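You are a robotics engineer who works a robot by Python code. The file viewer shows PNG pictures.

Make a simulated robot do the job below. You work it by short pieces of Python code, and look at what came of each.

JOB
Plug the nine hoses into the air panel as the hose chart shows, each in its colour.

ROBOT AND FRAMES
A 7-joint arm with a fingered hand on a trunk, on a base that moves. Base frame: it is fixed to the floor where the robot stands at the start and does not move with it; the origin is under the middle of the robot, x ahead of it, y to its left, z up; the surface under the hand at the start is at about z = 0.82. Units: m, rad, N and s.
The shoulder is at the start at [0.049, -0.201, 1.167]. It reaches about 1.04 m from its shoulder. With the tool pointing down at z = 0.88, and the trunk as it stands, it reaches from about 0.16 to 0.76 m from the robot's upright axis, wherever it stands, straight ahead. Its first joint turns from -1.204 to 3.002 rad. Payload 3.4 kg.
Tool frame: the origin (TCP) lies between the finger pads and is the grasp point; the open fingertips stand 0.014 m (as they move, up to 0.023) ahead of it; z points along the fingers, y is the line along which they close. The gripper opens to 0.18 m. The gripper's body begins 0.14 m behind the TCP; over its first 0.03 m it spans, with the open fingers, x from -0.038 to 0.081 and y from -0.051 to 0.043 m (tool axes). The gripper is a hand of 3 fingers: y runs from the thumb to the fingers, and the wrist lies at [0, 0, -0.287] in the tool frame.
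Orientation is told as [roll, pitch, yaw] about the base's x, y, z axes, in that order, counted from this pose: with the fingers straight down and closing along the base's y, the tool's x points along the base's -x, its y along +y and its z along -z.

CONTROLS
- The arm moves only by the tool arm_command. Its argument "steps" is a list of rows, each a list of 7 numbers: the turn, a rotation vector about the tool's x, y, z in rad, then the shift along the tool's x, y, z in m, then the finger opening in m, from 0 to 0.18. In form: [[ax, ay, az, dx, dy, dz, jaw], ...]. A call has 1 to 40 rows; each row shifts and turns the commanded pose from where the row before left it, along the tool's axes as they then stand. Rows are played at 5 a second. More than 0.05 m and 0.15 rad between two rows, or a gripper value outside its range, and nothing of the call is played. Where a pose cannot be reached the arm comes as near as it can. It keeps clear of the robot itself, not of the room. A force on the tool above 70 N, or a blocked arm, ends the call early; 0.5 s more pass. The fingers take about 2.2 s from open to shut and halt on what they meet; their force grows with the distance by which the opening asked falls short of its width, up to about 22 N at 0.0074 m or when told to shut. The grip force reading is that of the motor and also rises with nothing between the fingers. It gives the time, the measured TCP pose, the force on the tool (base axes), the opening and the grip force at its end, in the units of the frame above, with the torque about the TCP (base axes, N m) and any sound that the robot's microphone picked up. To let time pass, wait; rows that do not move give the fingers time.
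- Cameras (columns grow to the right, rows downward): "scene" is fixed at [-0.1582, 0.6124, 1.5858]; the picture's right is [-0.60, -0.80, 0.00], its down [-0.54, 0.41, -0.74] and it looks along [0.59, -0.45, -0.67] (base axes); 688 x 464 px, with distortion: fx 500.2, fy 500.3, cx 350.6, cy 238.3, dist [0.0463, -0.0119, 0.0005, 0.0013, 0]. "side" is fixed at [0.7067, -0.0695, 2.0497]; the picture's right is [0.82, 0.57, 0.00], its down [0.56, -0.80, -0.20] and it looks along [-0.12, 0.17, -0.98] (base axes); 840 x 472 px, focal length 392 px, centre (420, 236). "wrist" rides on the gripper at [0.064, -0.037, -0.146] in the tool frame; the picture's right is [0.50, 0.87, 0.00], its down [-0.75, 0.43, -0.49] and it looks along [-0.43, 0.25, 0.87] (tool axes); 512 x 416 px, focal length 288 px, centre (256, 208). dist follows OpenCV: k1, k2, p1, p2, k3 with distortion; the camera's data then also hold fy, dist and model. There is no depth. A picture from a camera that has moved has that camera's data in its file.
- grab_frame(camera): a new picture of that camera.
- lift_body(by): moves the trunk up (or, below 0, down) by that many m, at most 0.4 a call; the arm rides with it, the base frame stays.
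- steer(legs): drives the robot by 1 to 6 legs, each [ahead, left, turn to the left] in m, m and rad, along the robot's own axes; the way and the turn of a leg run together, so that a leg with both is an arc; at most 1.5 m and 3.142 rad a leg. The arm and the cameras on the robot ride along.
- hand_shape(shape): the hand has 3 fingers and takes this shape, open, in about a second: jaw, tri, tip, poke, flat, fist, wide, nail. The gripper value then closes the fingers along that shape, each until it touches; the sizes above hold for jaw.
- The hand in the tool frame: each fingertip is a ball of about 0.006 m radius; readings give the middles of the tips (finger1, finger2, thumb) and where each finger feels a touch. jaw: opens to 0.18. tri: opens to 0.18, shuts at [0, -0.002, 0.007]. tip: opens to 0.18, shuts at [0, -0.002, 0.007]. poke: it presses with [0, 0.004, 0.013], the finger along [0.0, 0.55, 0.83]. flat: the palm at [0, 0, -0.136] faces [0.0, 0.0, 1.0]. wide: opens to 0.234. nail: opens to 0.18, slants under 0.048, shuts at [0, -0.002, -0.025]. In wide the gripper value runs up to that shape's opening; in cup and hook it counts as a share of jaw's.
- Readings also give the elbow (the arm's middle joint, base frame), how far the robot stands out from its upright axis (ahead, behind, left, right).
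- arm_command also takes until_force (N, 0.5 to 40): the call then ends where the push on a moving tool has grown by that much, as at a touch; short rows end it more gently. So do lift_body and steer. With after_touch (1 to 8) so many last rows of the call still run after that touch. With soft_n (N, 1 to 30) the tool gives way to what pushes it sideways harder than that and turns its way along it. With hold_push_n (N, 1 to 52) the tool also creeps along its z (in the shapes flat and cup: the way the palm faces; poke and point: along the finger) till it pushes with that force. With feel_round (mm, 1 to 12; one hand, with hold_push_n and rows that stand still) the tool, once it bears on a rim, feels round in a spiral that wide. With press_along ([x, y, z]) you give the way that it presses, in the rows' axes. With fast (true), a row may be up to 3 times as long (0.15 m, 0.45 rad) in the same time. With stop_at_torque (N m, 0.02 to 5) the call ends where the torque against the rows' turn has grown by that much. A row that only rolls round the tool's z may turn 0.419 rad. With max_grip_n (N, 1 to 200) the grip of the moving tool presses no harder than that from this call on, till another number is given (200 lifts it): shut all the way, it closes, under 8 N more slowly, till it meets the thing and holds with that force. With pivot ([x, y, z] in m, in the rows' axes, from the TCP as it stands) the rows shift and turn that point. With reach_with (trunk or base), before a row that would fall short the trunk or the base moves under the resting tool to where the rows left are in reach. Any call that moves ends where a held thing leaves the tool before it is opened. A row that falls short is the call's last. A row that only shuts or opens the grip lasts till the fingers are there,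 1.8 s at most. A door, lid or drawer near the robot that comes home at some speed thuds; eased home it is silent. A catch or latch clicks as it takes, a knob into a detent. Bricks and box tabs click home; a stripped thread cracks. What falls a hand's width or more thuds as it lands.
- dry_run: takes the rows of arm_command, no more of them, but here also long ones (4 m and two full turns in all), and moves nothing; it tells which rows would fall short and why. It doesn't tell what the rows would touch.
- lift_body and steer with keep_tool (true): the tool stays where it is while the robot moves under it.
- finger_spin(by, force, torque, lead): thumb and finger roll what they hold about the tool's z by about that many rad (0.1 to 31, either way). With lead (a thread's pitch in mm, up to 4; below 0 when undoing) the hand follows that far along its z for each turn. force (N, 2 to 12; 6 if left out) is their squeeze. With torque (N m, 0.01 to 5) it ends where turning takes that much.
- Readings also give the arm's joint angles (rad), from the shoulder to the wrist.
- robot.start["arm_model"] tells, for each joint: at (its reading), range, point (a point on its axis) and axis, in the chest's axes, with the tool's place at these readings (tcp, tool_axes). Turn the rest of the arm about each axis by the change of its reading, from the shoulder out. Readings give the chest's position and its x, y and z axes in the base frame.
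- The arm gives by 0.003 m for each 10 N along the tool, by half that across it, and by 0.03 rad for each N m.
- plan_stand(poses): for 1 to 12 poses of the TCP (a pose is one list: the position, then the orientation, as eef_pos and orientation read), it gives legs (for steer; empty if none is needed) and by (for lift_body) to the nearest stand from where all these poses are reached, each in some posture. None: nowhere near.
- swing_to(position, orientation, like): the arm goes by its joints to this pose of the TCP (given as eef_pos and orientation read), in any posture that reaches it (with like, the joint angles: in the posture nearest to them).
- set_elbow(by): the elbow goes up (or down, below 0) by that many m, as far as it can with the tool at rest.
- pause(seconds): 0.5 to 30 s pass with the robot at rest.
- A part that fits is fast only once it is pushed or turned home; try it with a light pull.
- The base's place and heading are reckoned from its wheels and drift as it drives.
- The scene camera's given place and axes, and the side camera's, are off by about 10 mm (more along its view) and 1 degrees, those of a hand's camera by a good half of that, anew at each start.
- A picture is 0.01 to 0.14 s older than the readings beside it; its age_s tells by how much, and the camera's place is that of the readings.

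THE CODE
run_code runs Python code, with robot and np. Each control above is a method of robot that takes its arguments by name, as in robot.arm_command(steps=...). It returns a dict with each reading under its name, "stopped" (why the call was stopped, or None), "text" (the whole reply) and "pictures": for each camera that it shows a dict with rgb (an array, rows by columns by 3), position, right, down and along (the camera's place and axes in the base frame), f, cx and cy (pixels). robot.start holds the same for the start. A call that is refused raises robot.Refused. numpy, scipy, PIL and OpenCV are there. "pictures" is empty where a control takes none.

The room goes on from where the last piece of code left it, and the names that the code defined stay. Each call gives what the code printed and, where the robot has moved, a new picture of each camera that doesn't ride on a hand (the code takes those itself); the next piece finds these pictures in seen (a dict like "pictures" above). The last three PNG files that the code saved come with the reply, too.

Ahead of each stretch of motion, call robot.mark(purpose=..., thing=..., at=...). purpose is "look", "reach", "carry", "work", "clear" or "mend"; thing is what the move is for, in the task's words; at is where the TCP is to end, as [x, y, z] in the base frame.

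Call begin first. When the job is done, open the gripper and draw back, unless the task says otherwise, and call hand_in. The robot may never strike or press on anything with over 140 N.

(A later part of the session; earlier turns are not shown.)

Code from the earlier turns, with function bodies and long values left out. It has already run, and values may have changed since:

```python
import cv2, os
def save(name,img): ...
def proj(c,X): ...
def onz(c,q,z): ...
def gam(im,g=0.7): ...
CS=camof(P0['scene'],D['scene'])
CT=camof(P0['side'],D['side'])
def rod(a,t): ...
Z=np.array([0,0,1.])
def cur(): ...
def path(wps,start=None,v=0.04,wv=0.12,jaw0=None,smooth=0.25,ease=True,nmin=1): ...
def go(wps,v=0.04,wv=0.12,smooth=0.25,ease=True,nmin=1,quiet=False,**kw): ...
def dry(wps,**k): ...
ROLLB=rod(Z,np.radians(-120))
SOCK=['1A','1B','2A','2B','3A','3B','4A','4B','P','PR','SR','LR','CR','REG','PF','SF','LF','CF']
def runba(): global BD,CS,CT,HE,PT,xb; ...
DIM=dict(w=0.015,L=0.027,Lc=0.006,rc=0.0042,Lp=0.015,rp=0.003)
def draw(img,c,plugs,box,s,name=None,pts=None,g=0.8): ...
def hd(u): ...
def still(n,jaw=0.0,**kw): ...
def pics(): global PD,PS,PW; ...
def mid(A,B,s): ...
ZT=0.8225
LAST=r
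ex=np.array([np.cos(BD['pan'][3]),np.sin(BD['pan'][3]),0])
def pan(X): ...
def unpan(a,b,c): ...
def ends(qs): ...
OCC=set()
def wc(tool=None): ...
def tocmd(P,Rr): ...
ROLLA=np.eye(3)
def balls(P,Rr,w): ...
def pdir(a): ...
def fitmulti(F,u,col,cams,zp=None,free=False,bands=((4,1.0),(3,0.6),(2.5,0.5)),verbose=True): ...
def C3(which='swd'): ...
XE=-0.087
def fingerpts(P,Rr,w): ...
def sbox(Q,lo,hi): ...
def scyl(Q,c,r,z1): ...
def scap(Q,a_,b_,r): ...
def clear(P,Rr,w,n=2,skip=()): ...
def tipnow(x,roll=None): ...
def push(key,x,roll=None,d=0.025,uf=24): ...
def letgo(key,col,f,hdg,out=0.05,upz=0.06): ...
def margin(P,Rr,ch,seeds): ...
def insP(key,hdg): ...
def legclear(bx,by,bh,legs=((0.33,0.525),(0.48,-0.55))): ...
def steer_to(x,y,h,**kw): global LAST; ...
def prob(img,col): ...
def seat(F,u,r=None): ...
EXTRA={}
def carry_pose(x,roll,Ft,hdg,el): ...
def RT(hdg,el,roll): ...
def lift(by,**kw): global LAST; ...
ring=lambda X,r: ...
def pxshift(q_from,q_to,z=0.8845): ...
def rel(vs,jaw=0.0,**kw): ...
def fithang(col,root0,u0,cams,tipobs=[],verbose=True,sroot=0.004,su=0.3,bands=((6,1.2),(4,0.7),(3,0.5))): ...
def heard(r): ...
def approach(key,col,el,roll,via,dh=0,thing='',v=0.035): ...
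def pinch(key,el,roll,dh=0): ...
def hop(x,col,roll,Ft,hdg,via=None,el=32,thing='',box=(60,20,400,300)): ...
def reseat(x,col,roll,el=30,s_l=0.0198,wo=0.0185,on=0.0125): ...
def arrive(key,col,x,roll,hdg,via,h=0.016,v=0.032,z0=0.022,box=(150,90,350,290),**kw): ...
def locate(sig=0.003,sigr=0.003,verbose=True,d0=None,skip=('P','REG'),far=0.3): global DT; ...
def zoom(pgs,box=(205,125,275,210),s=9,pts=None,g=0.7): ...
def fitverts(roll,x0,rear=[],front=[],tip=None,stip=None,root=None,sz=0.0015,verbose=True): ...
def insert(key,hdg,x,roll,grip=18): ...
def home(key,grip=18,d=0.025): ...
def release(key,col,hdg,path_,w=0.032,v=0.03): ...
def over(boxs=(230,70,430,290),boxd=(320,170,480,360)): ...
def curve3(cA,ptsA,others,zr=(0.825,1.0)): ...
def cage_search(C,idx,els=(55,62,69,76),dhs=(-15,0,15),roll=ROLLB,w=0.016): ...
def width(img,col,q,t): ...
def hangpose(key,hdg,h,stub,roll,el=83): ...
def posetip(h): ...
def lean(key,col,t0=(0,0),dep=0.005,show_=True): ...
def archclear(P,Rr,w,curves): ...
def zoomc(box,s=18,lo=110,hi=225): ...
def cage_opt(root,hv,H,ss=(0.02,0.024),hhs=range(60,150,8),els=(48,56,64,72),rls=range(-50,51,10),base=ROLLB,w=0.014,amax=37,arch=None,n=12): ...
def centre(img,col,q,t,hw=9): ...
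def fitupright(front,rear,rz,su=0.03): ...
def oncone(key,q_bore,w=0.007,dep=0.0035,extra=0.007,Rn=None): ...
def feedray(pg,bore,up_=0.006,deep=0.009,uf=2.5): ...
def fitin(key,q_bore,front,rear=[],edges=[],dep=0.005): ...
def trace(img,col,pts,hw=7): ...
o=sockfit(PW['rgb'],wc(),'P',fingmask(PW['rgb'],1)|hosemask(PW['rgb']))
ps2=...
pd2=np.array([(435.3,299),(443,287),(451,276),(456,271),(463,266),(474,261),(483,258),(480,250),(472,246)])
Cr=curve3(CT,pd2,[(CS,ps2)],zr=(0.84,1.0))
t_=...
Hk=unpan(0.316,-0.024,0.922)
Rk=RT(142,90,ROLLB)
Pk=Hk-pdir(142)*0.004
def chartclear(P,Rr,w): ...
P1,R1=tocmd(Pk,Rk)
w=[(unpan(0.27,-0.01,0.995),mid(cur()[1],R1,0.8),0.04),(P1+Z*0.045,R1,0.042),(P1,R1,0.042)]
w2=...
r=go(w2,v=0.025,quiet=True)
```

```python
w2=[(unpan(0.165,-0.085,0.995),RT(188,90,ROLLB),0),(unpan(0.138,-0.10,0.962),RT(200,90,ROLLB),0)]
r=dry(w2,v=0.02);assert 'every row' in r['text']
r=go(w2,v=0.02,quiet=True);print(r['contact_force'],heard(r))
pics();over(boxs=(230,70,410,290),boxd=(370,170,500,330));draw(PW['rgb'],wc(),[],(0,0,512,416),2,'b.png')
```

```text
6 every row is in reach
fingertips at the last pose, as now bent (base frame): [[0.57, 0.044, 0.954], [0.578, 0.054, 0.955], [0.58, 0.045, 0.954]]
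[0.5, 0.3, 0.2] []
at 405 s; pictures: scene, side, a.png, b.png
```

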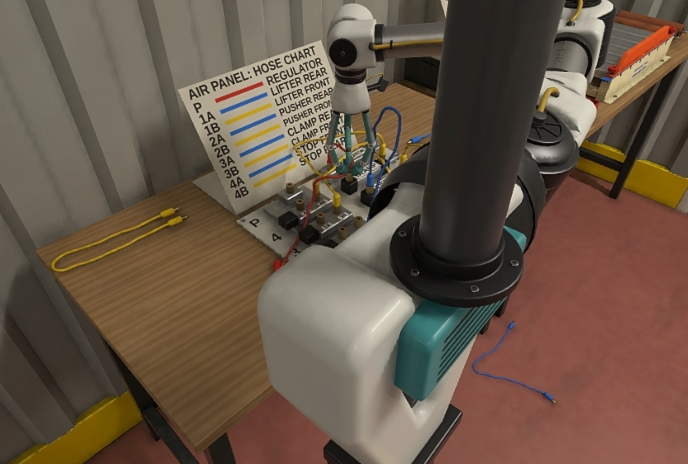

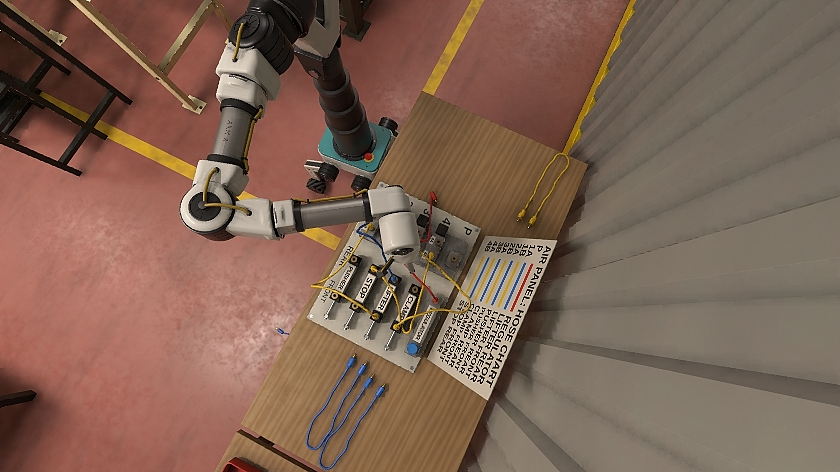

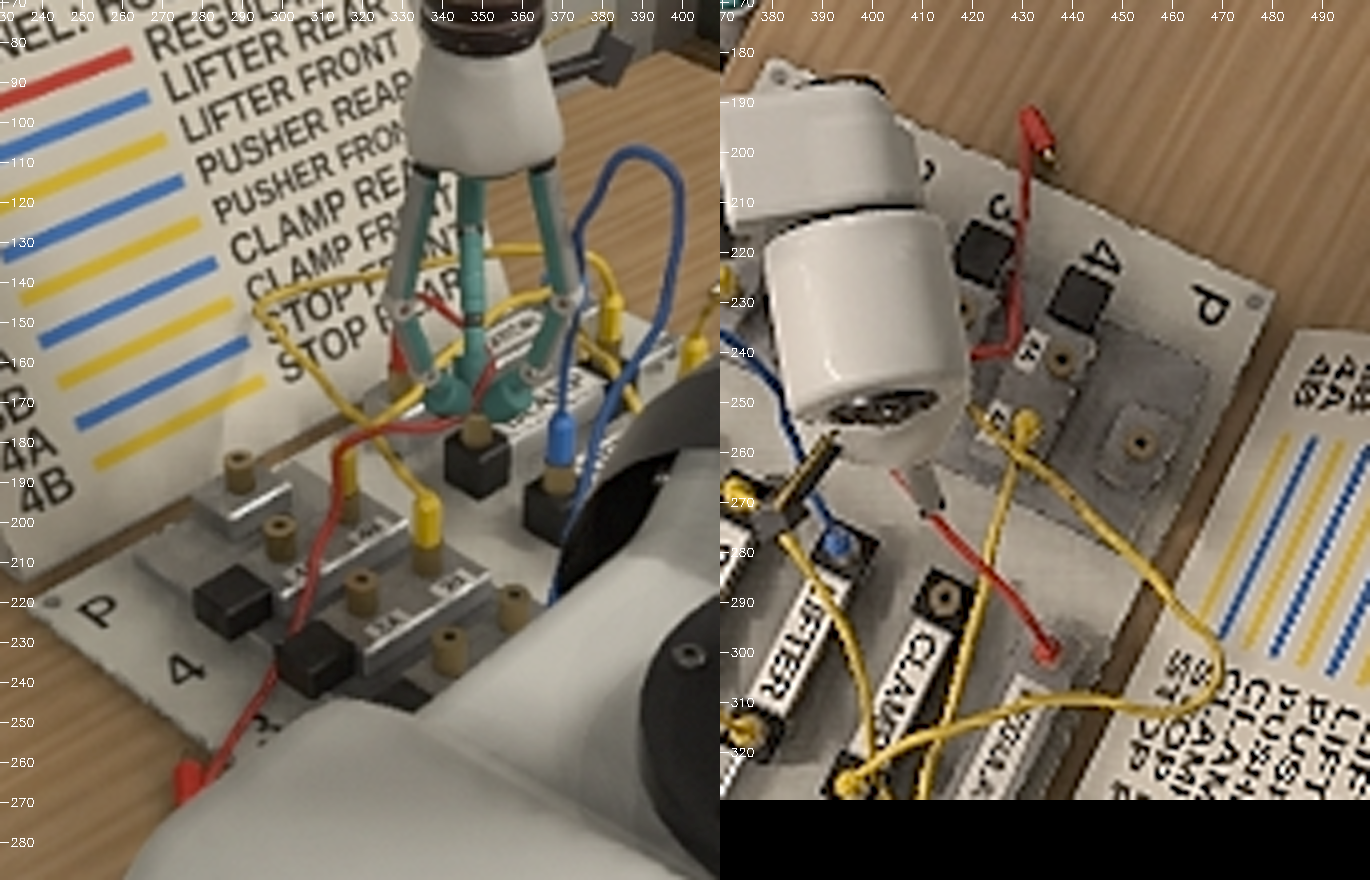

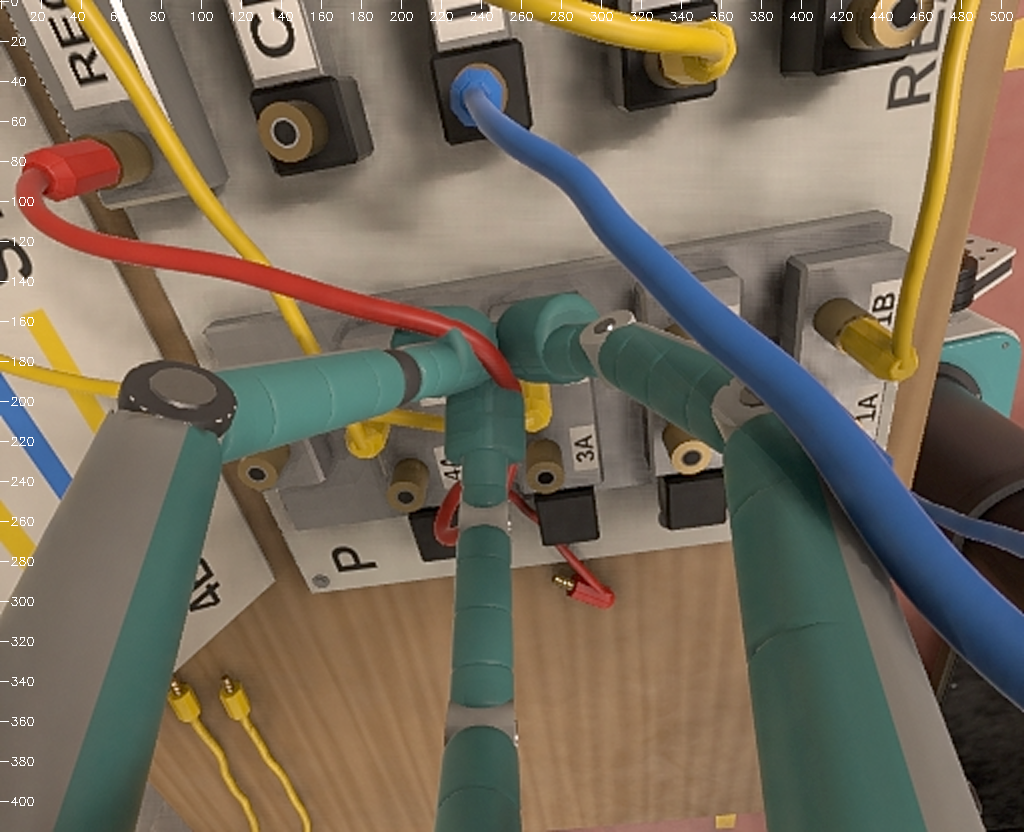

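```python
a0,A0=cur()
robot.mark(purpose='clear',thing='red hose',at=[float(v) for v in unpan(0.15,0.02,1.07)])
still(1,0.04,quiet=True)
w=[(a0+Z*0.05+ex*0.01,A0,0.04),(unpan(0.16,-0.06,1.07),RT(195,90,ROLLB),0.035),(unpan(0.13,0.06,1.06),RT(-50,82,ROLLA),0.03)]
r=dry(w,v=0.035);assert 'every row' in r['text']
r=go(w,v=0.035,quiet=True);print(r['contact_force'],heard(r),r['joint angles'])
pics();locate();over(boxs=(230,70,410,290),boxd=(370,150,500,330));draw(PW['rgb'],wc(),[],(0,0,512,416),2,'b.png')
```

```text
9 every row is in reach
fingertips at the last pose, as now bent (base frame): [[0.527, 0.196, 1.05], [0.549, 0.222, 1.05], [0.56, 0.188, 1.055]]
[0.1, 0.7, 0.9] [] [2.019, 1.206, -1.913, 2.292, 1.595, -1.587, -1.134]
no sockets
at 410 s; pictures: scene, side, a.png, b.png
```

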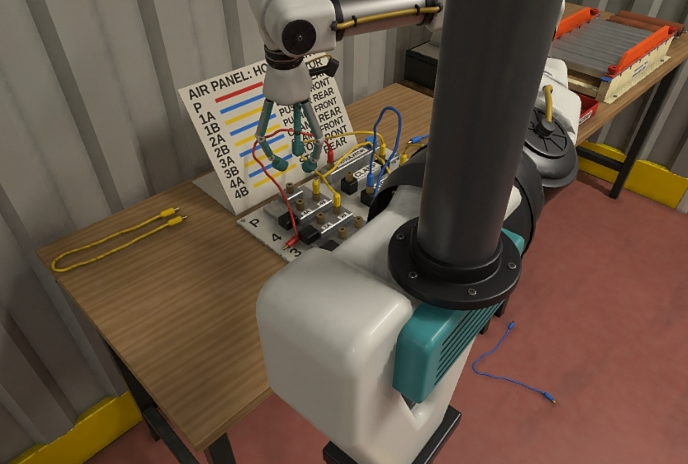

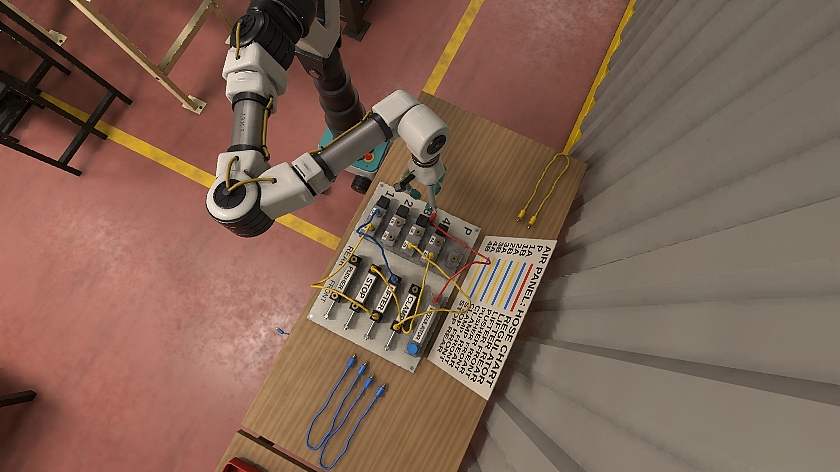

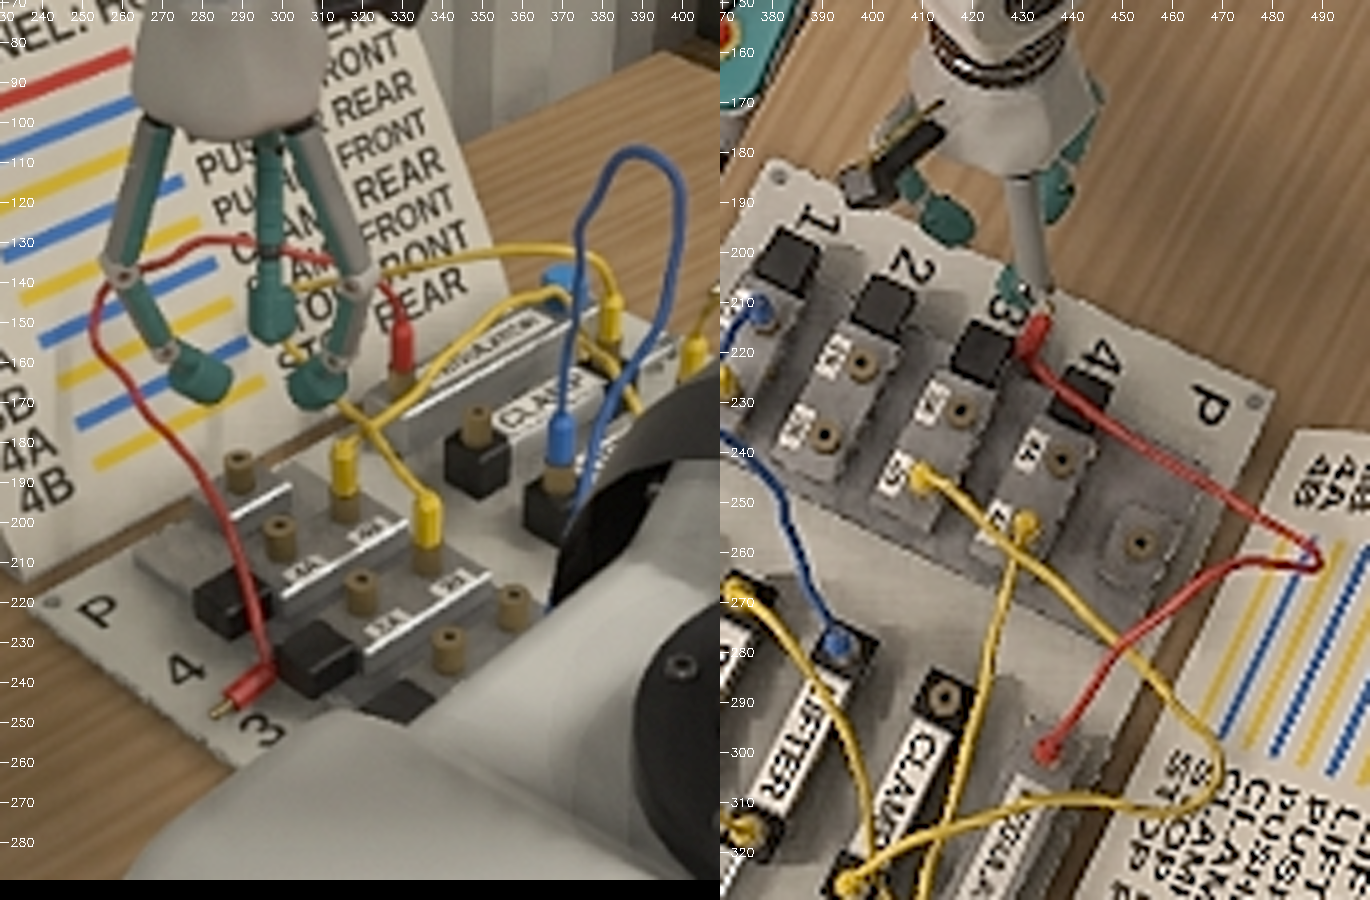

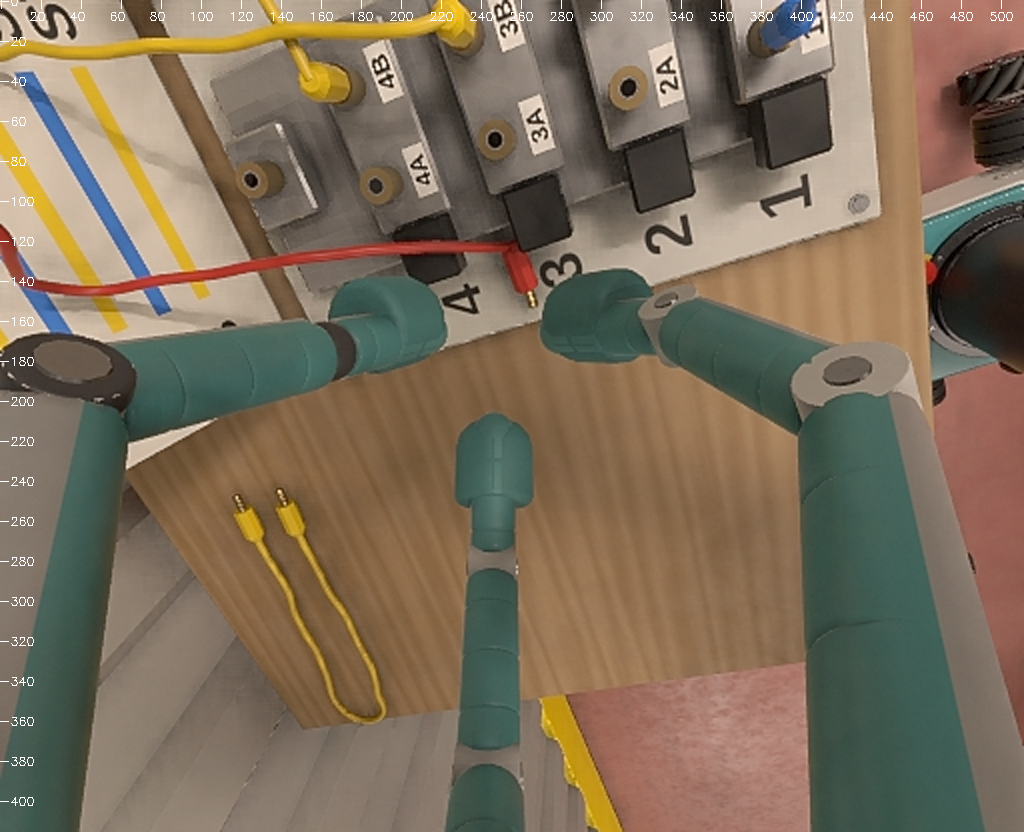

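```python
locate(far=0.4)
pw=np.vstack([[(256.5,123.5)],trace(PW['rgb'],'R',[(249,123.3),(240,123.3),(230,123.3),(215,123.5),(200,124),(180,126),(150,129.5),(120,135),(80,142),(40,145)],5)])
ps=np.vstack([[(297,236.5)],trace(PS['rgb'],'R',[(295.5,231),(293.7,224),(291.5,216),(287.5,204),(282.5,193),(276,183),(267,174),(258,162),(253.5,152)],3)])
pd_=np.array([(431,221),(435,225),(441,229.5),(450,235.5),(460,242),(472,250),(482,257),(489.5,262)])
C=curve3(wc(),pw,[(CS,ps)],zr=(0.82,1.0));print(np.c_[pan(C[:,:3]),C[:,3]].round(4))
C2=curve3(wc(),pw,[(CT,pd_)],zr=(0.82,1.0));print(np.c_[pan(C2[:,:3]),C2[:,3]].round(4))
rt=ends([(wc(),(256.5,123.5)),(CS,(297,236.5)),(CT,(431,221))]);print(pan(rt[0]),rt[1])
tp=ends([(wc(),(266.5,152)),(CS,(283,247.7))]);print(pan(tp[0]),tp[1])
u=tp[0]-rt[0];print(np.linalg.norm(u));u/=np.linalg.norm(u)
F,u=fitmulti(rt[0]+u*0.029,u,'R',C3('sw'),free=True);print(pan(F-u*0.029))
save('a.png',np.hstack([draw(PW['rgb'],wc(),[(F,u)],(190,80,290,170),9,None,list(C[:,:3])),draw(PS['rgb'],CS,[(F,u)],(270,205,320,259),15,None,list(C[:,:3]))]))
```

```text
DT [ 3.7  4.3 -0.1 -0.  -0.   5.6] {'2A': 0.1, '3A': 0.0, '4A': 0.1}
[[ 0.1506  0.0578  0.846   0.0438]
 [ 0.1587  0.0542  0.8485  0.0751]
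 [ 0.1674  0.05    0.8565  0.0256]
 [ 0.1762  0.0457  0.868   0.0803]
 [ 0.1903  0.039   0.8765  0.037 ]
 [ 0.204   0.0336  0.8855  0.0861]
 [ 0.222   0.0276  0.8965  0.072 ]
 [ 0.2504  0.0203  0.9075  0.0539]
 [ 0.282   0.0148  0.913   0.0305]
 [ 0.3244  0.0063  0.9195  0.0437]
 [ 0.3623 -0.0025  0.93    0.0834]]
[[ 0.1532  0.0598  0.8295  0.3494]
 [ 0.1561  0.0527  0.862   0.1278]
 [ 0.1664  0.0495  0.8615  0.0103]
 [ 0.1786  0.0465  0.8585  0.0207]
 [ 0.1859  0.0379  0.891   0.0119]
 [ 0.1968  0.0324  0.906   0.0283]
 [ 0.2112  0.0265  0.922   0.0118]
 [ 0.2344  0.0197  0.9375  0.0379]
 [ 0.2631  0.0147  0.942   0.0235]
 [ 0.2966  0.0073  0.9535  0.009 ]
 [ 0.3293 -0.0005  0.9635  0.0207]]
[0.1527 0.0573 0.8437] [np.float64(0.001923037326942946), np.float64(0.0010923804773171446), np.float64(0.002145994091839031)]
[0.1516 0.0971 0.8373] [np.float64(0.0004643578980492898), np.float64(0.00046435789804923685)]
0.040326259402254774
F [0.1513 0.084  0.8378] hdg(panel) 93.7 pitch -11.2 rms [('s', 126, 0.23), ('w', 492, 0.22)]
[0.1531 0.0556 0.8435]
at 410 s; pictures: a.png
```

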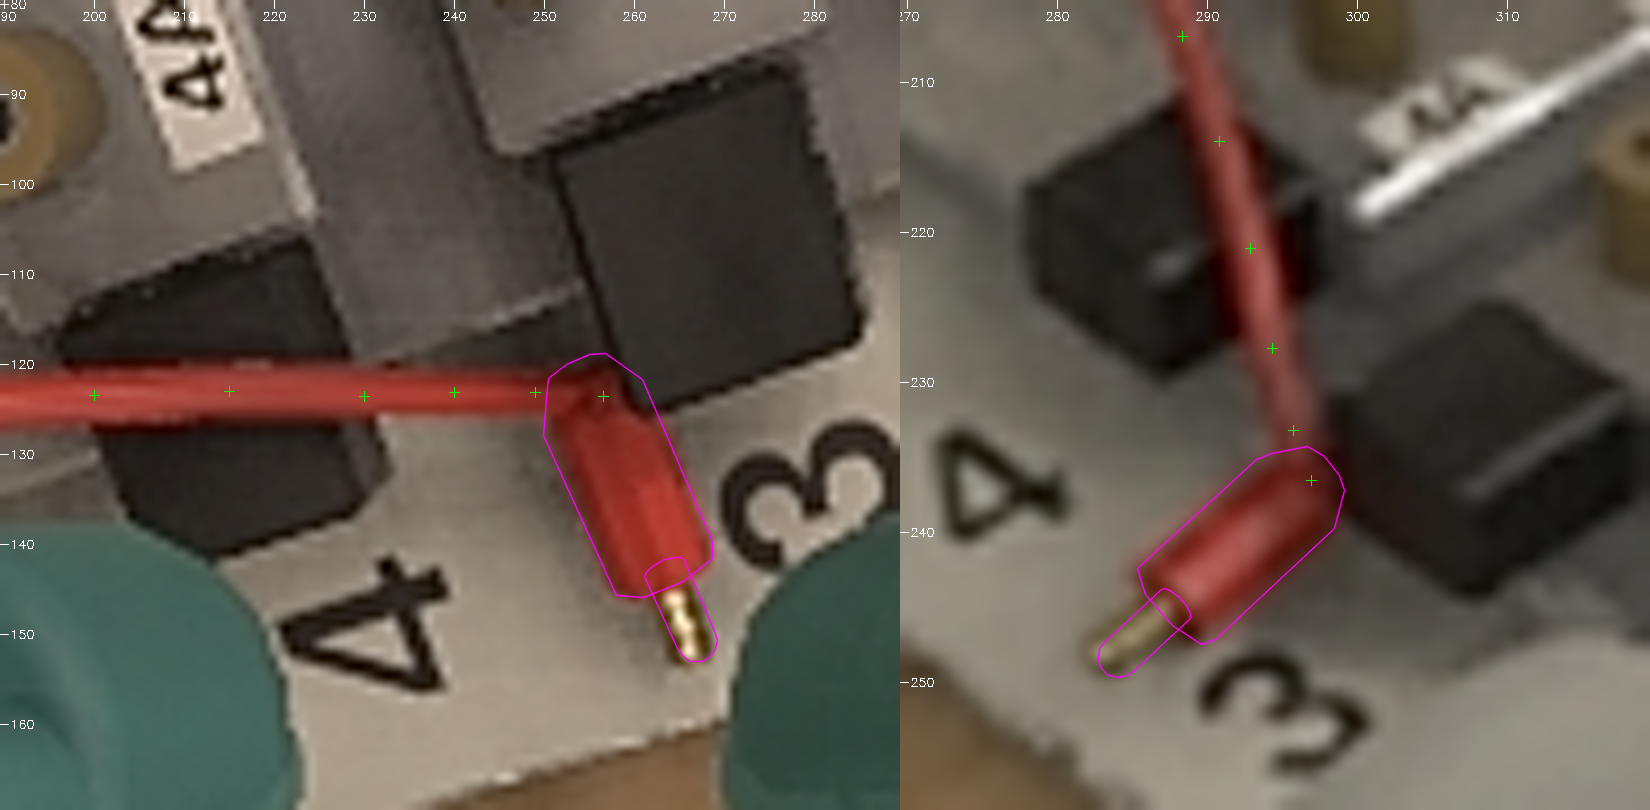

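```python
for q in ((251,97),(278.5,87),(285.5,116),(261.5,126),(196,116),(224,106),(233,132),(209,142),(246,97),(282,84),(224.5,103.5),(190,116)): print(q,pan(onz(wc(),q,0.867)).round(4))
t_=ends([(wc(),(285.5,116)),(CS,(307,237.5))]);print('coil top',pan(t_[0]),t_[1])
C3_=curve3(wc(),pw,[(CS,ps),(CT,pd_)],zr=(0.82,1.0));print(np.c_[pan(C3_[:,:3]),C3_[:,3]].round(4))
C4=curve3(CS,ps,[(CT,pd_)],zr=(0.82,1.0));print(np.c_[pan(C4[:,:3]),C4[:,3]].round(4))
print([width(PW['rgb'],'R',q,np.array([1.,0])) for q in pw[1:7]])
```

```text
(251, 97) [0.1437 0.0265 0.867 ]
(278.5, 87) [0.112  0.0265 0.867 ]
(285.5, 116) [0.1134 0.0576 0.867 ]
(261.5, 126) [0.1426 0.0597 0.867 ]
(196, 116) [0.2115 0.0255 0.867 ]
(224, 106) [0.176  0.0257 0.867 ]
(233, 132) [0.1766 0.0559 0.867 ]
(209, 142) [0.2087 0.058  0.867 ]
(246, 97) [0.149  0.0247 0.867 ]
(282, 84) [0.1076 0.0248 0.867 ]
(224.5, 103.5) [0.1745 0.0234 0.867 ]
(190, 116) [0.2183 0.0232 0.867 ]
coil top [0.1141 0.0583 0.8666] [np.float64(0.0009380032119950601), np.float64(0.0009380032119952734)]
[[ 0.1507  0.0579  0.845   1.3967]
 [ 0.1587  0.0542  0.8485  0.2615]
 [ 0.1674  0.05    0.8565  0.0735]
 [ 0.1765  0.0458  0.867   0.2023]
 [ 0.1903  0.039   0.8765  0.3771]
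 [ 0.2038  0.0336  0.886   0.6909]
 [ 0.2218  0.0276  0.897   0.9869]
 [ 0.2501  0.0203  0.908   1.2888]
 [ 0.2817  0.0148  0.9135  1.2112]
 [ 0.324   0.0063  0.92    1.3225]
 [ 0.3613 -0.0025  0.931   1.4843]]
[[0.1532 0.0556 0.843  0.7928]
 [0.1623 0.053  0.8515 0.0365]
 [0.1731 0.0468 0.862  0.083 ]
 [0.185  0.0415 0.875  0.0449]
 [0.2063 0.0339 0.8925 0.0238]
 [0.2297 0.0273 0.907  0.0662]
 [0.2589 0.021  0.916  0.0955]
 [0.2981 0.0148 0.9185 0.0233]
 [0.3387 0.0057 0.929  0.027 ]
 [0.3653 0.0001 0.94   0.2912]]
[(np.float64(5.2), np.float64(0.325)), (np.float64(4.7), np.float64(0.025)), (np.float64(5.35), np.float64(-0.1)), (np.float64(7.1), np.float64(0.325)), (np.float64(7.6), np.float64(-0.175)), (np.float64(5.0), np.float64(-0.025))]
at 410 s; pictures: none, as the robot has not moved
```

```python
def obst(Q):
    o={'table':sbox(Q,(XE,-0.77,0.78),(0.53,0.47,ZT)),'plate':sbox(Q,(-0.056,-0.3795,0.8),(0.3055,0.11,0.829))}
    for i in range(4):
        x=0.0681*i
        o['cyl%d'%i]=sbox(Q,(x-0.015,-0.296,0.8),(x+0.015,-0.145,0.869));o['rod%d'%i]=scap(Q,(x,-0.29,0.846),(x,-0.349,0.846),0.007)
        o['valve%d'%i]=sbox(Q,(x-0.029,-0.076,0.8),(x+0.014,0.025,0.868));o['coil%d'%i]=sbox(Q,(x-0.026,0.025,0.8),(x+0.007,0.059,0.867))
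    o['manifold']=sbox(Q,(-0.035,-0.085,0.8),(0.292,0.046,0.845));o['pblock']=sbox(Q,(0.25,-0.047,0.8),(0.287,-0.003,0.869))
    o['reg']=sbox(Q,(0.255,-0.33,0.8),(0.29,-0.142,0.869));o['knob']=scyl(Q,(0.2723,-0.31),0.018,0.895)
    d=(0.331+(Q[:,2]-0.8225)*0.555-Q[:,0])*0.874;e=np.maximum(np.maximum(Q[:,1]-0.095,-0.33-Q[:,1]),0)
    o['chart']=np.where((e>0)|(Q[:,2]>1.09),np.sqrt(np.maximum(d,0)**2+e**2+np.maximum(Q[:,2]-1.09,0)**2),d)
    for k in SOCK: o[k]=scyl(Q,pan(PT[k]),0.009,0.917 if k in OCC else 0.8845)
    for k,(a_,b_,r) in EXTRA.items(): o[k]=scap(Q,pan(a_),pan(b_),r)
    return o
H=np.array([unpan(*p) for p in [(0.153,0.056,0.843),(0.1623,0.0525,0.8515),(0.1745,0.0463,0.865),(0.1875,0.0403,0.876),(0.205,0.0338,0.8895),(0.226,0.0275,0.902),(0.255,0.0207,0.912),(0.29,0.0148,0.916),(0.335,0.006,0.926),(0.365,0,0.94)]])
hv=H[4]-H[2];hv/=np.linalg.norm(hv);print(hd(-hv)-hd(ex),np.degrees(np.arcsin(hv[2])))
r0=H[3]-hv*0.048
out=cage_opt(r0,hv,H,ss=(0.048,0.052,0.056),hhs=range(134,171,8),els=(58,63,68),rls=range(-20,21,10),amax=31,n=12,w=0.016)
```

```text
157.7 36.62260650710792
[3.3, 0.056, 142, 63, 10, 28, (3.3, '4A', 'th', 4), np.float64(3.3)]  0.57
[2.9, 0.056, 150, 63, 20, 27, (2.9, 'coil3', 'f2', 0), np.float64(3.5)]  0.53
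[2.9, 0.056, 158, 63, 20, 26, (2.9, 'coil3', 'f2', 0), np.float64(3.8)]  0.49
[2.1, 0.056, 150, 58, 20, 22, (2.1, 'coil3', 'f2', 0), np.float64(2.9)]  0.45
[2.1, 0.056, 166, 63, -20, 27, (2.1, 'valve3', 'th', 0), np.float64(3.9)]  0.47
[1.9, 0.056, 134, 63, 0, 30, (1.9, '4A', 'th', 4), np.float64(2.9)]  0.61
[1.8, 0.056, 142, 58, 10, 24, (1.8, '4A', 'th', 4), np.float64(1.2)]  0.49
[1.7, 0.056, 158, 58, 20, 21, (1.7, '4A', 'th', 4), np.float64(4.2)]  0.41
[1.5, 0.056, 166, 63, 20, 27, (1.5, '4A', 'th', 3), np.float64(3.6)]  0.47
[1.3, 0.052, 134, 63, 0, 30, (1.3, 'valve3', 'th', 0), np.float64(3.1)]  0.61
[1.3, 0.052, 142, 63, 10, 28, (1.3, 'coil3', 'f2', 0), np.float64(3.3)]  0.57
[1.3, 0.052, 150, 63, 10, 27, (1.3, 'coil3', 'f2', 0), np.float64(3.8)]  0.53
at 410 s; pictures: none, as the robot has not moved
```

```python
camA,ptsA=wc(),pw.copy()
RL=ROLLB@rod(Z,np.radians(14));Rc=RT(149,63,RL);Cg=r0+hv*0.056;Pc=Cg-Rc[:,2]*0.007
print(clear(Pc,Rc,0.016,3));Pp,Rp=tocmd(Pc+Z*0.02+pdir(149)*0.004,Rc);a0,A0=cur()
w=[(unpan(0.17,0.055,0.98),mid(A0,Rp,0.8),0.024),(Pp+Z*0.02,Rp,0.022),(Pp,Rp,0.022)]
r=dry(w,v=0.03,wv=0.11);assert 'every row' in r['text']
print(min(clear(p,R_,j,1)[0] for p,R_,j in path(w,v=0.02)),min(archclear(p,R_,j,{'R':H}) for p,R_,j in path(w,v=0.02)))
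robot.mark(purpose='reach',thing='red hose near its loose plug',at=[float(v) for v in tocmd(Pc,Rc)[0]])
r=go(w,v=0.03,wv=0.11,quiet=True);print(r['contact_force'],(1000*(cur()[0]-Pp)).round(1))
pics();locate()
save('a.png',np.hstack([draw(PW['rgb'],wc(),[(F,u)],(130,70,350,300),4,None,list(H[:7])+[Cg]),draw(PS['rgb'],CS,[(F,u)],(262,180,322,272),10,None,list(H[:7])+[Cg])]))
```

```text
[(2.7, '4A', 'th', 4), (3.4, 'coil3', 'f2', 0), (5.0, 'valve3', 'th', 0)]
13 every row is in reach
fingertips at the last pose, as now bent (base frame): [[0.588, 0.202, 0.911], [0.622, 0.199, 0.894], [0.6, 0.168, 0.898]]
(19.5, '4A', 'th', 1) (0.001, 'R', 24)
[-0.5, 0.5, 0.7] [1.1 0.5 1.8]
DT [ 1.5  4.7  0.  -0.   0.   5.5] {'3A': 0.0}
at 413 s; pictures: scene, side, a.png
```

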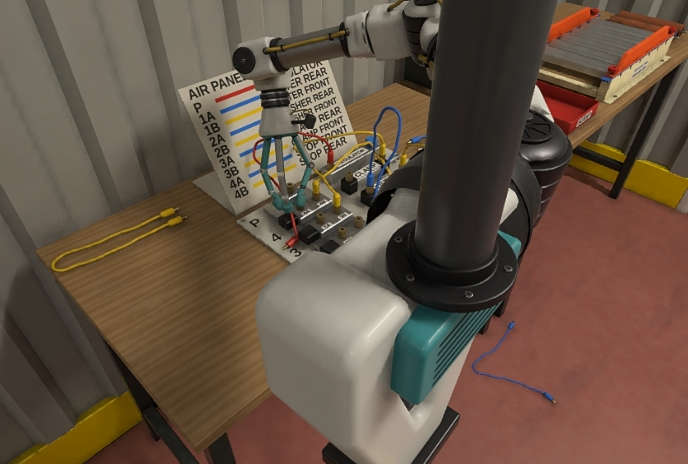

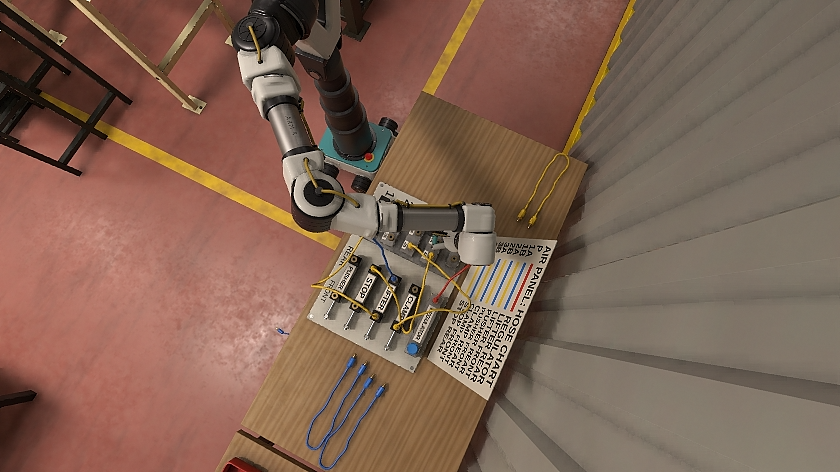

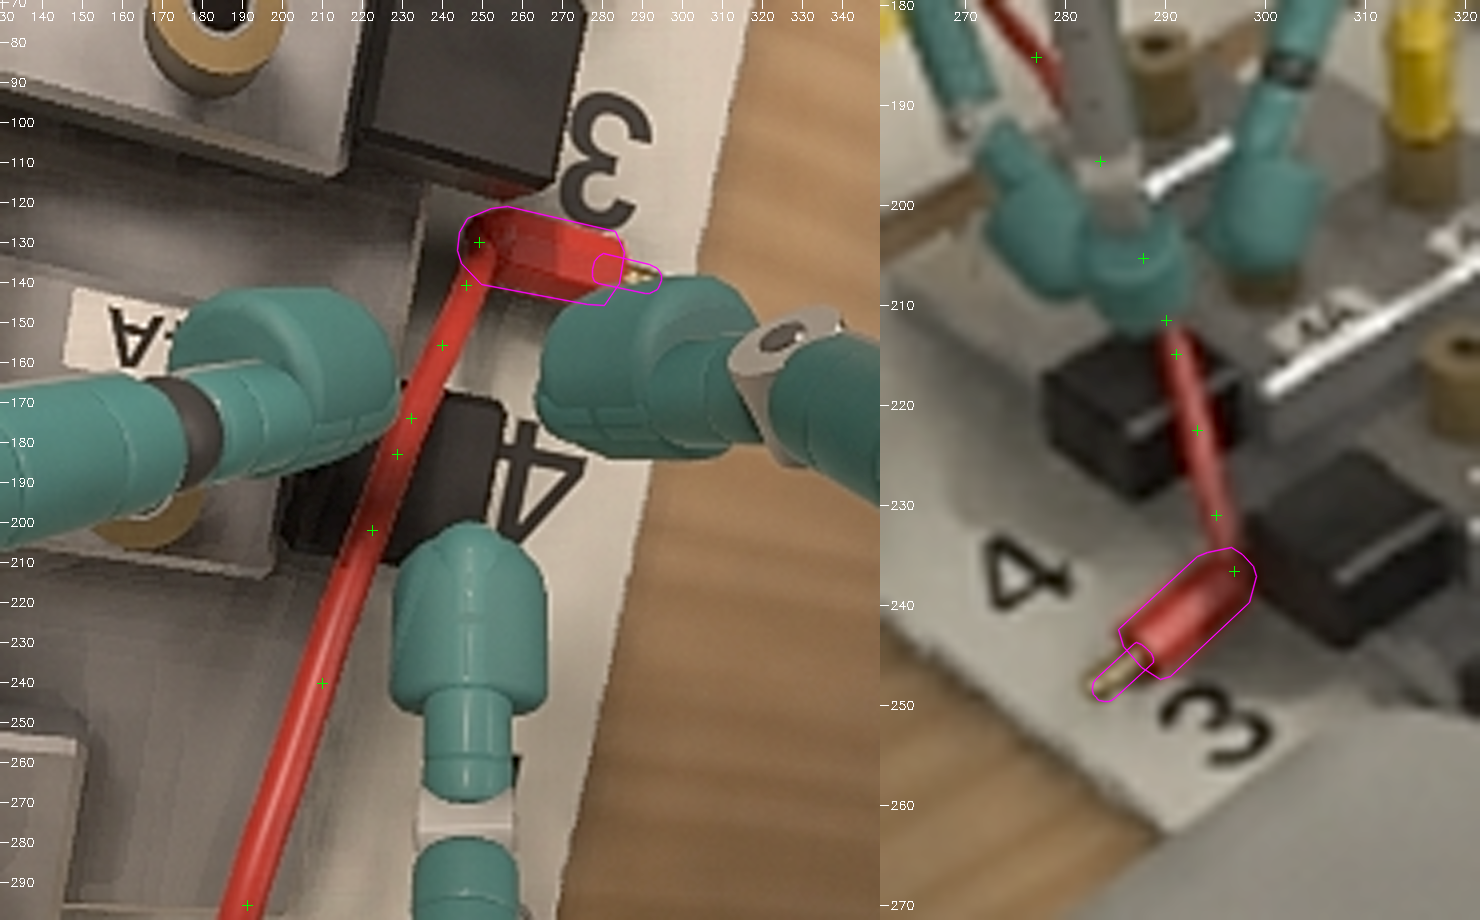

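```python
import inspect
pics()
save('a.png',cv2.resize(gam(PS['rgb'],0.8),None,fx=2,fy=2,interpolation=cv2.INTER_CUBIC))
save('b.png',cv2.resize(gam(PD['rgb'],0.8),None,fx=2,fy=2,interpolation=cv2.INTER_CUBIC))
save('c.png',cv2.resize(gam(PW['rgb'],0.8),None,fx=2,fy=2,interpolation=cv2.INTER_CUBIC))
print(LAST['text'])
```

```text
clock: 412.9
eef_pos: [0.6065, 0.1878, 0.9089]
orientation: [0.145, 0.446, -0.085]
contact_force: [-0.5, 0.5, 0.7]
wrist_torque: [0.01, -0.02, -0.04]
gripper_width: 0.0224
grasp_force: 0.1
shape: tip
fingertips: [[0.0146, 0.0087, 0.0069], [-0.0161, 0.0088, 0.0062], [0.0001, -0.018, 0.0067]]
joint angles: [1.684, 0.906, -1.974, 1.384, 2.1, -1.499, -0.862]
elbow: [0.4033, 0.0098, 1.3014]
joints allow a turn about the tool's z of: [4.014, -2.094]
trunk travel left (down, up): [-0.398, 0.144]
robot x, y, heading: [0.0147, 0.4204, 0.226]
stands out: [0.686, 0.275, 0.255, 0.57]
chest position: [0.027, 0.413, 1.2857]
chest axes: [[0.9749, 0.2215, -0.0205], [-0.2215, 0.9752, 0.0054], [0.0212, -0.0007, 0.9998]]
at 413 s; pictures: a.png, b.png, c.png
```

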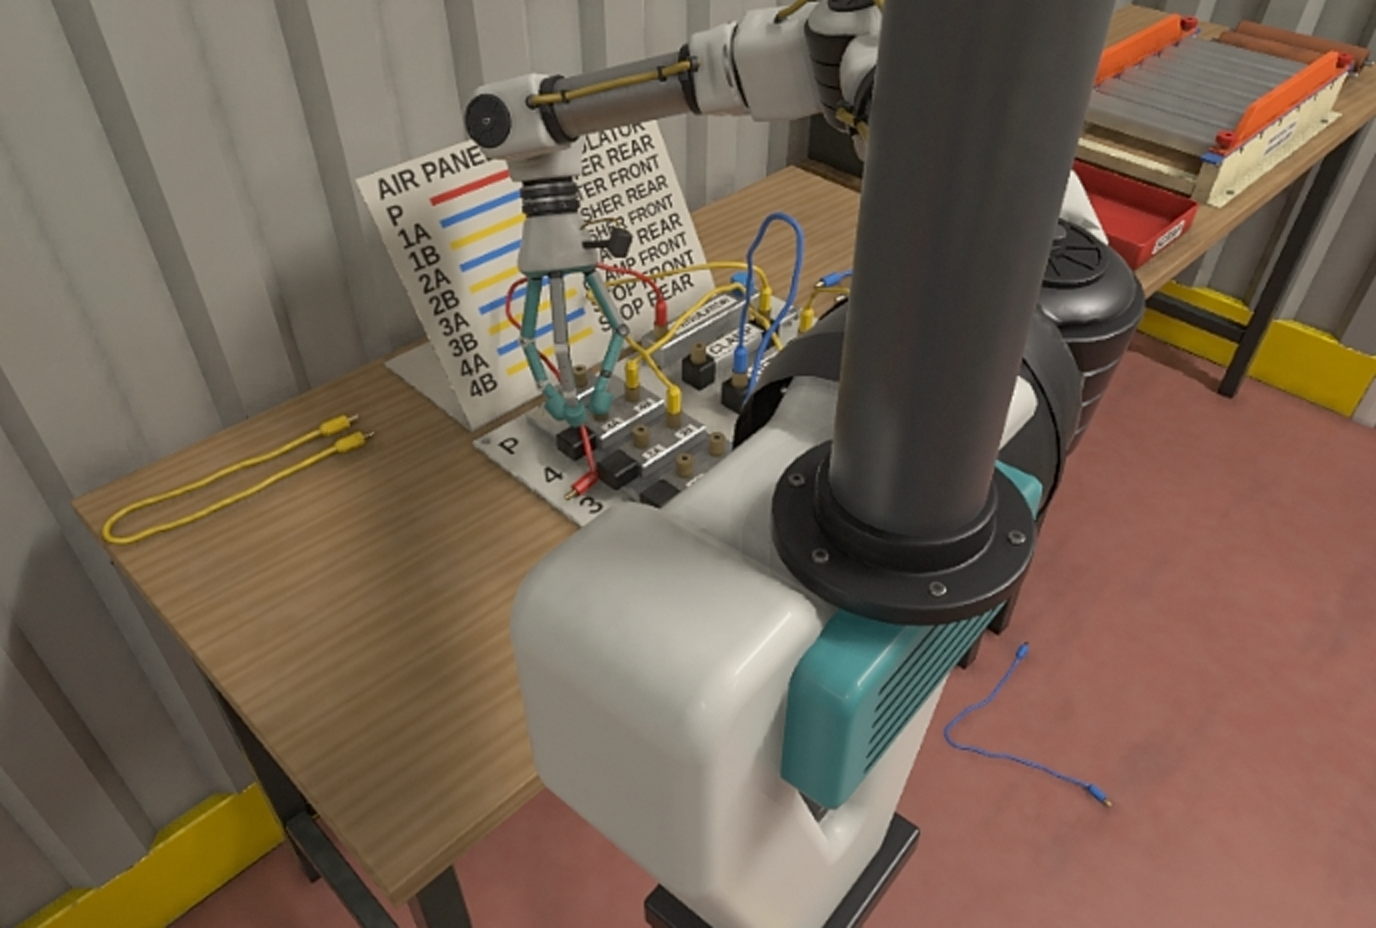

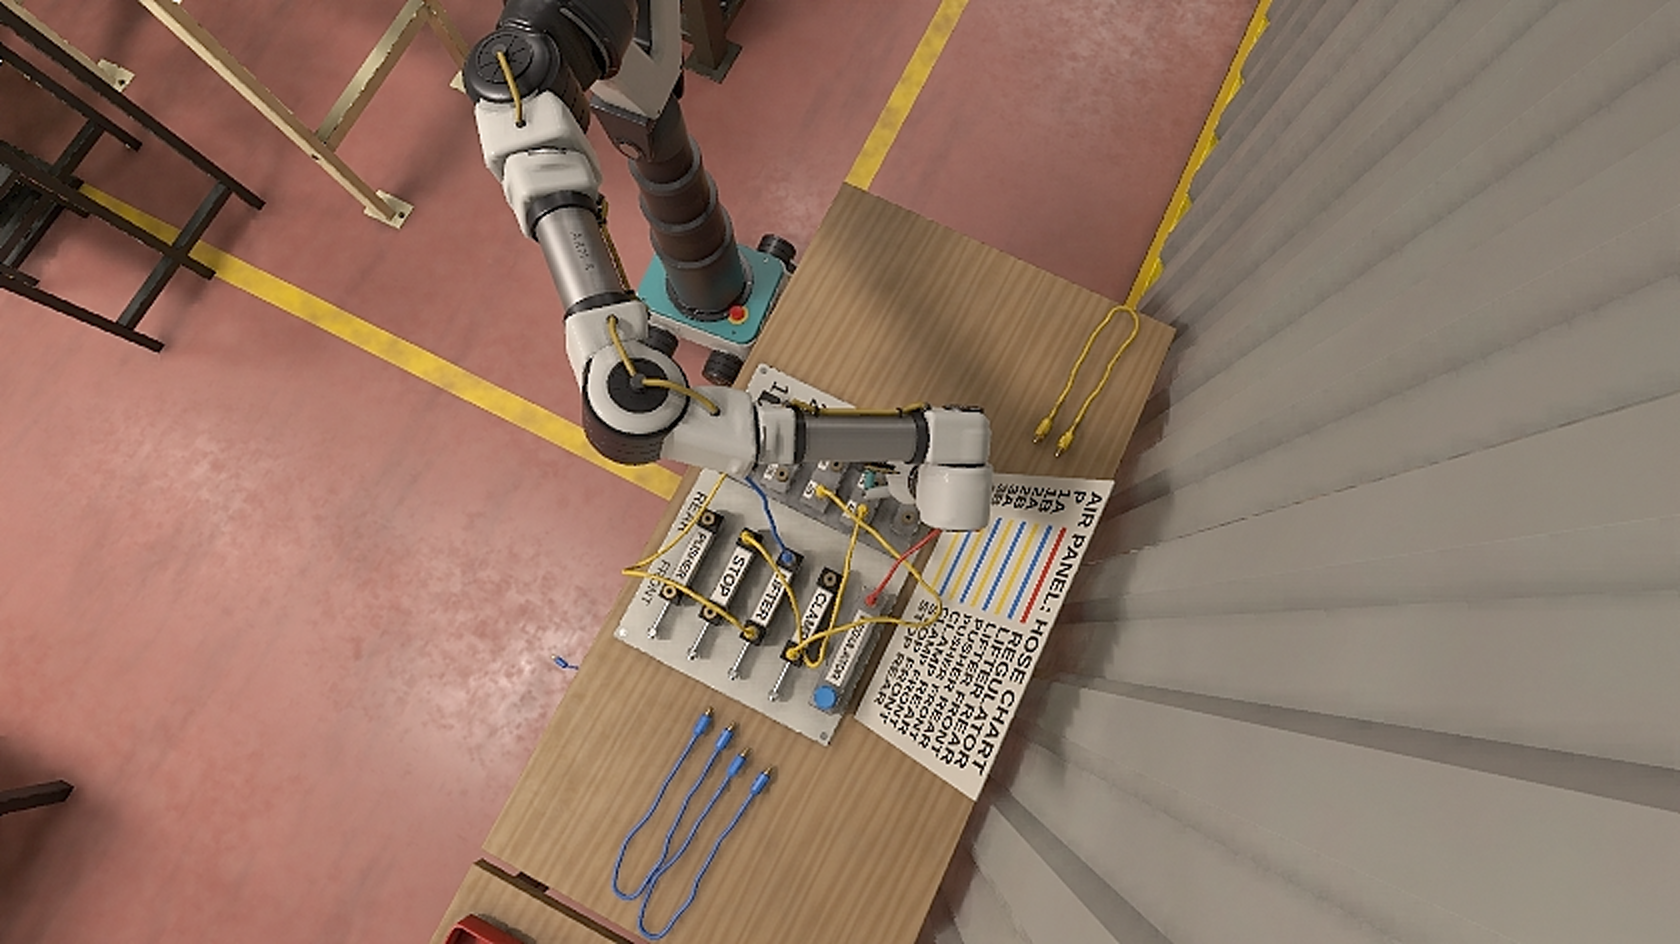

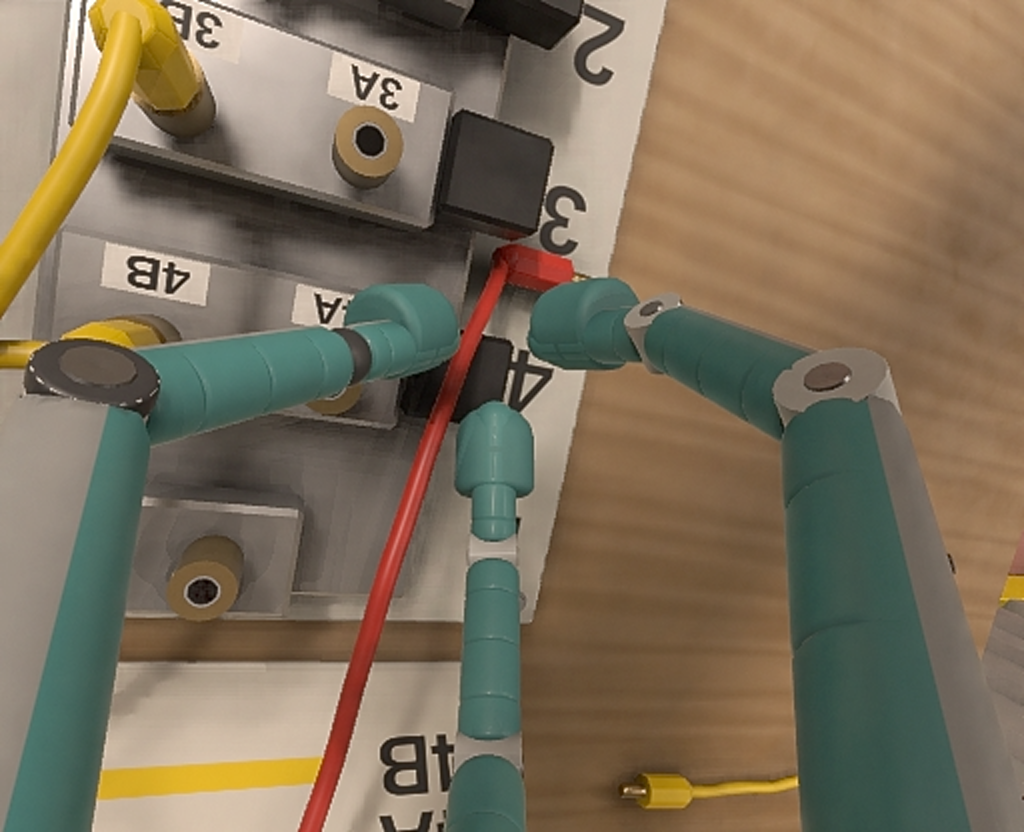

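```python
print(DIM, ROLLA.round(3), ROLLB.round(3), RL.round(3))
print('Pc',Pc,pan(Pc),'Cg',pan(Cg)); print(pan(H).round(3))
```

```text
{'w': np.float64(0.014581650015456412), 'L': np.float64(0.025280328483733728), 'Lc': np.float64(0.0055727455508121125), 'rc': np.float64(0.004626227261083632), 'Lp': 0.015, 'rp': 0.003} [[1. 0. 0.]
 [0. 1. 0.]
 [0. 0. 1.]] [[-0.5    0.866  0.   ]
 [-0.866 -0.5    0.   ]
 [ 0.     0.     1.   ]] [[-0.276  0.961  0.   ]
 [-0.961 -0.276  0.   ]
 [ 0.     0.     1.   ]]
Pc [0.6127 0.19   0.887 ] [0.1962 0.0362 0.887 ] Cg [0.1934 0.0379 0.8808]
[[ 0.153  0.056  0.843]
 [ 0.162  0.052  0.852]
 [ 0.174  0.046  0.865]
 [ 0.188  0.04   0.876]
 [ 0.205  0.034  0.89 ]
 [ 0.226  0.028  0.902]
 [ 0.255  0.021  0.912]
 [ 0.29   0.015  0.916]
 [ 0.335  0.006  0.926]
 [ 0.365 -0.     0.94 ]]
at 413 s; pictures: none, as the robot has not moved
```

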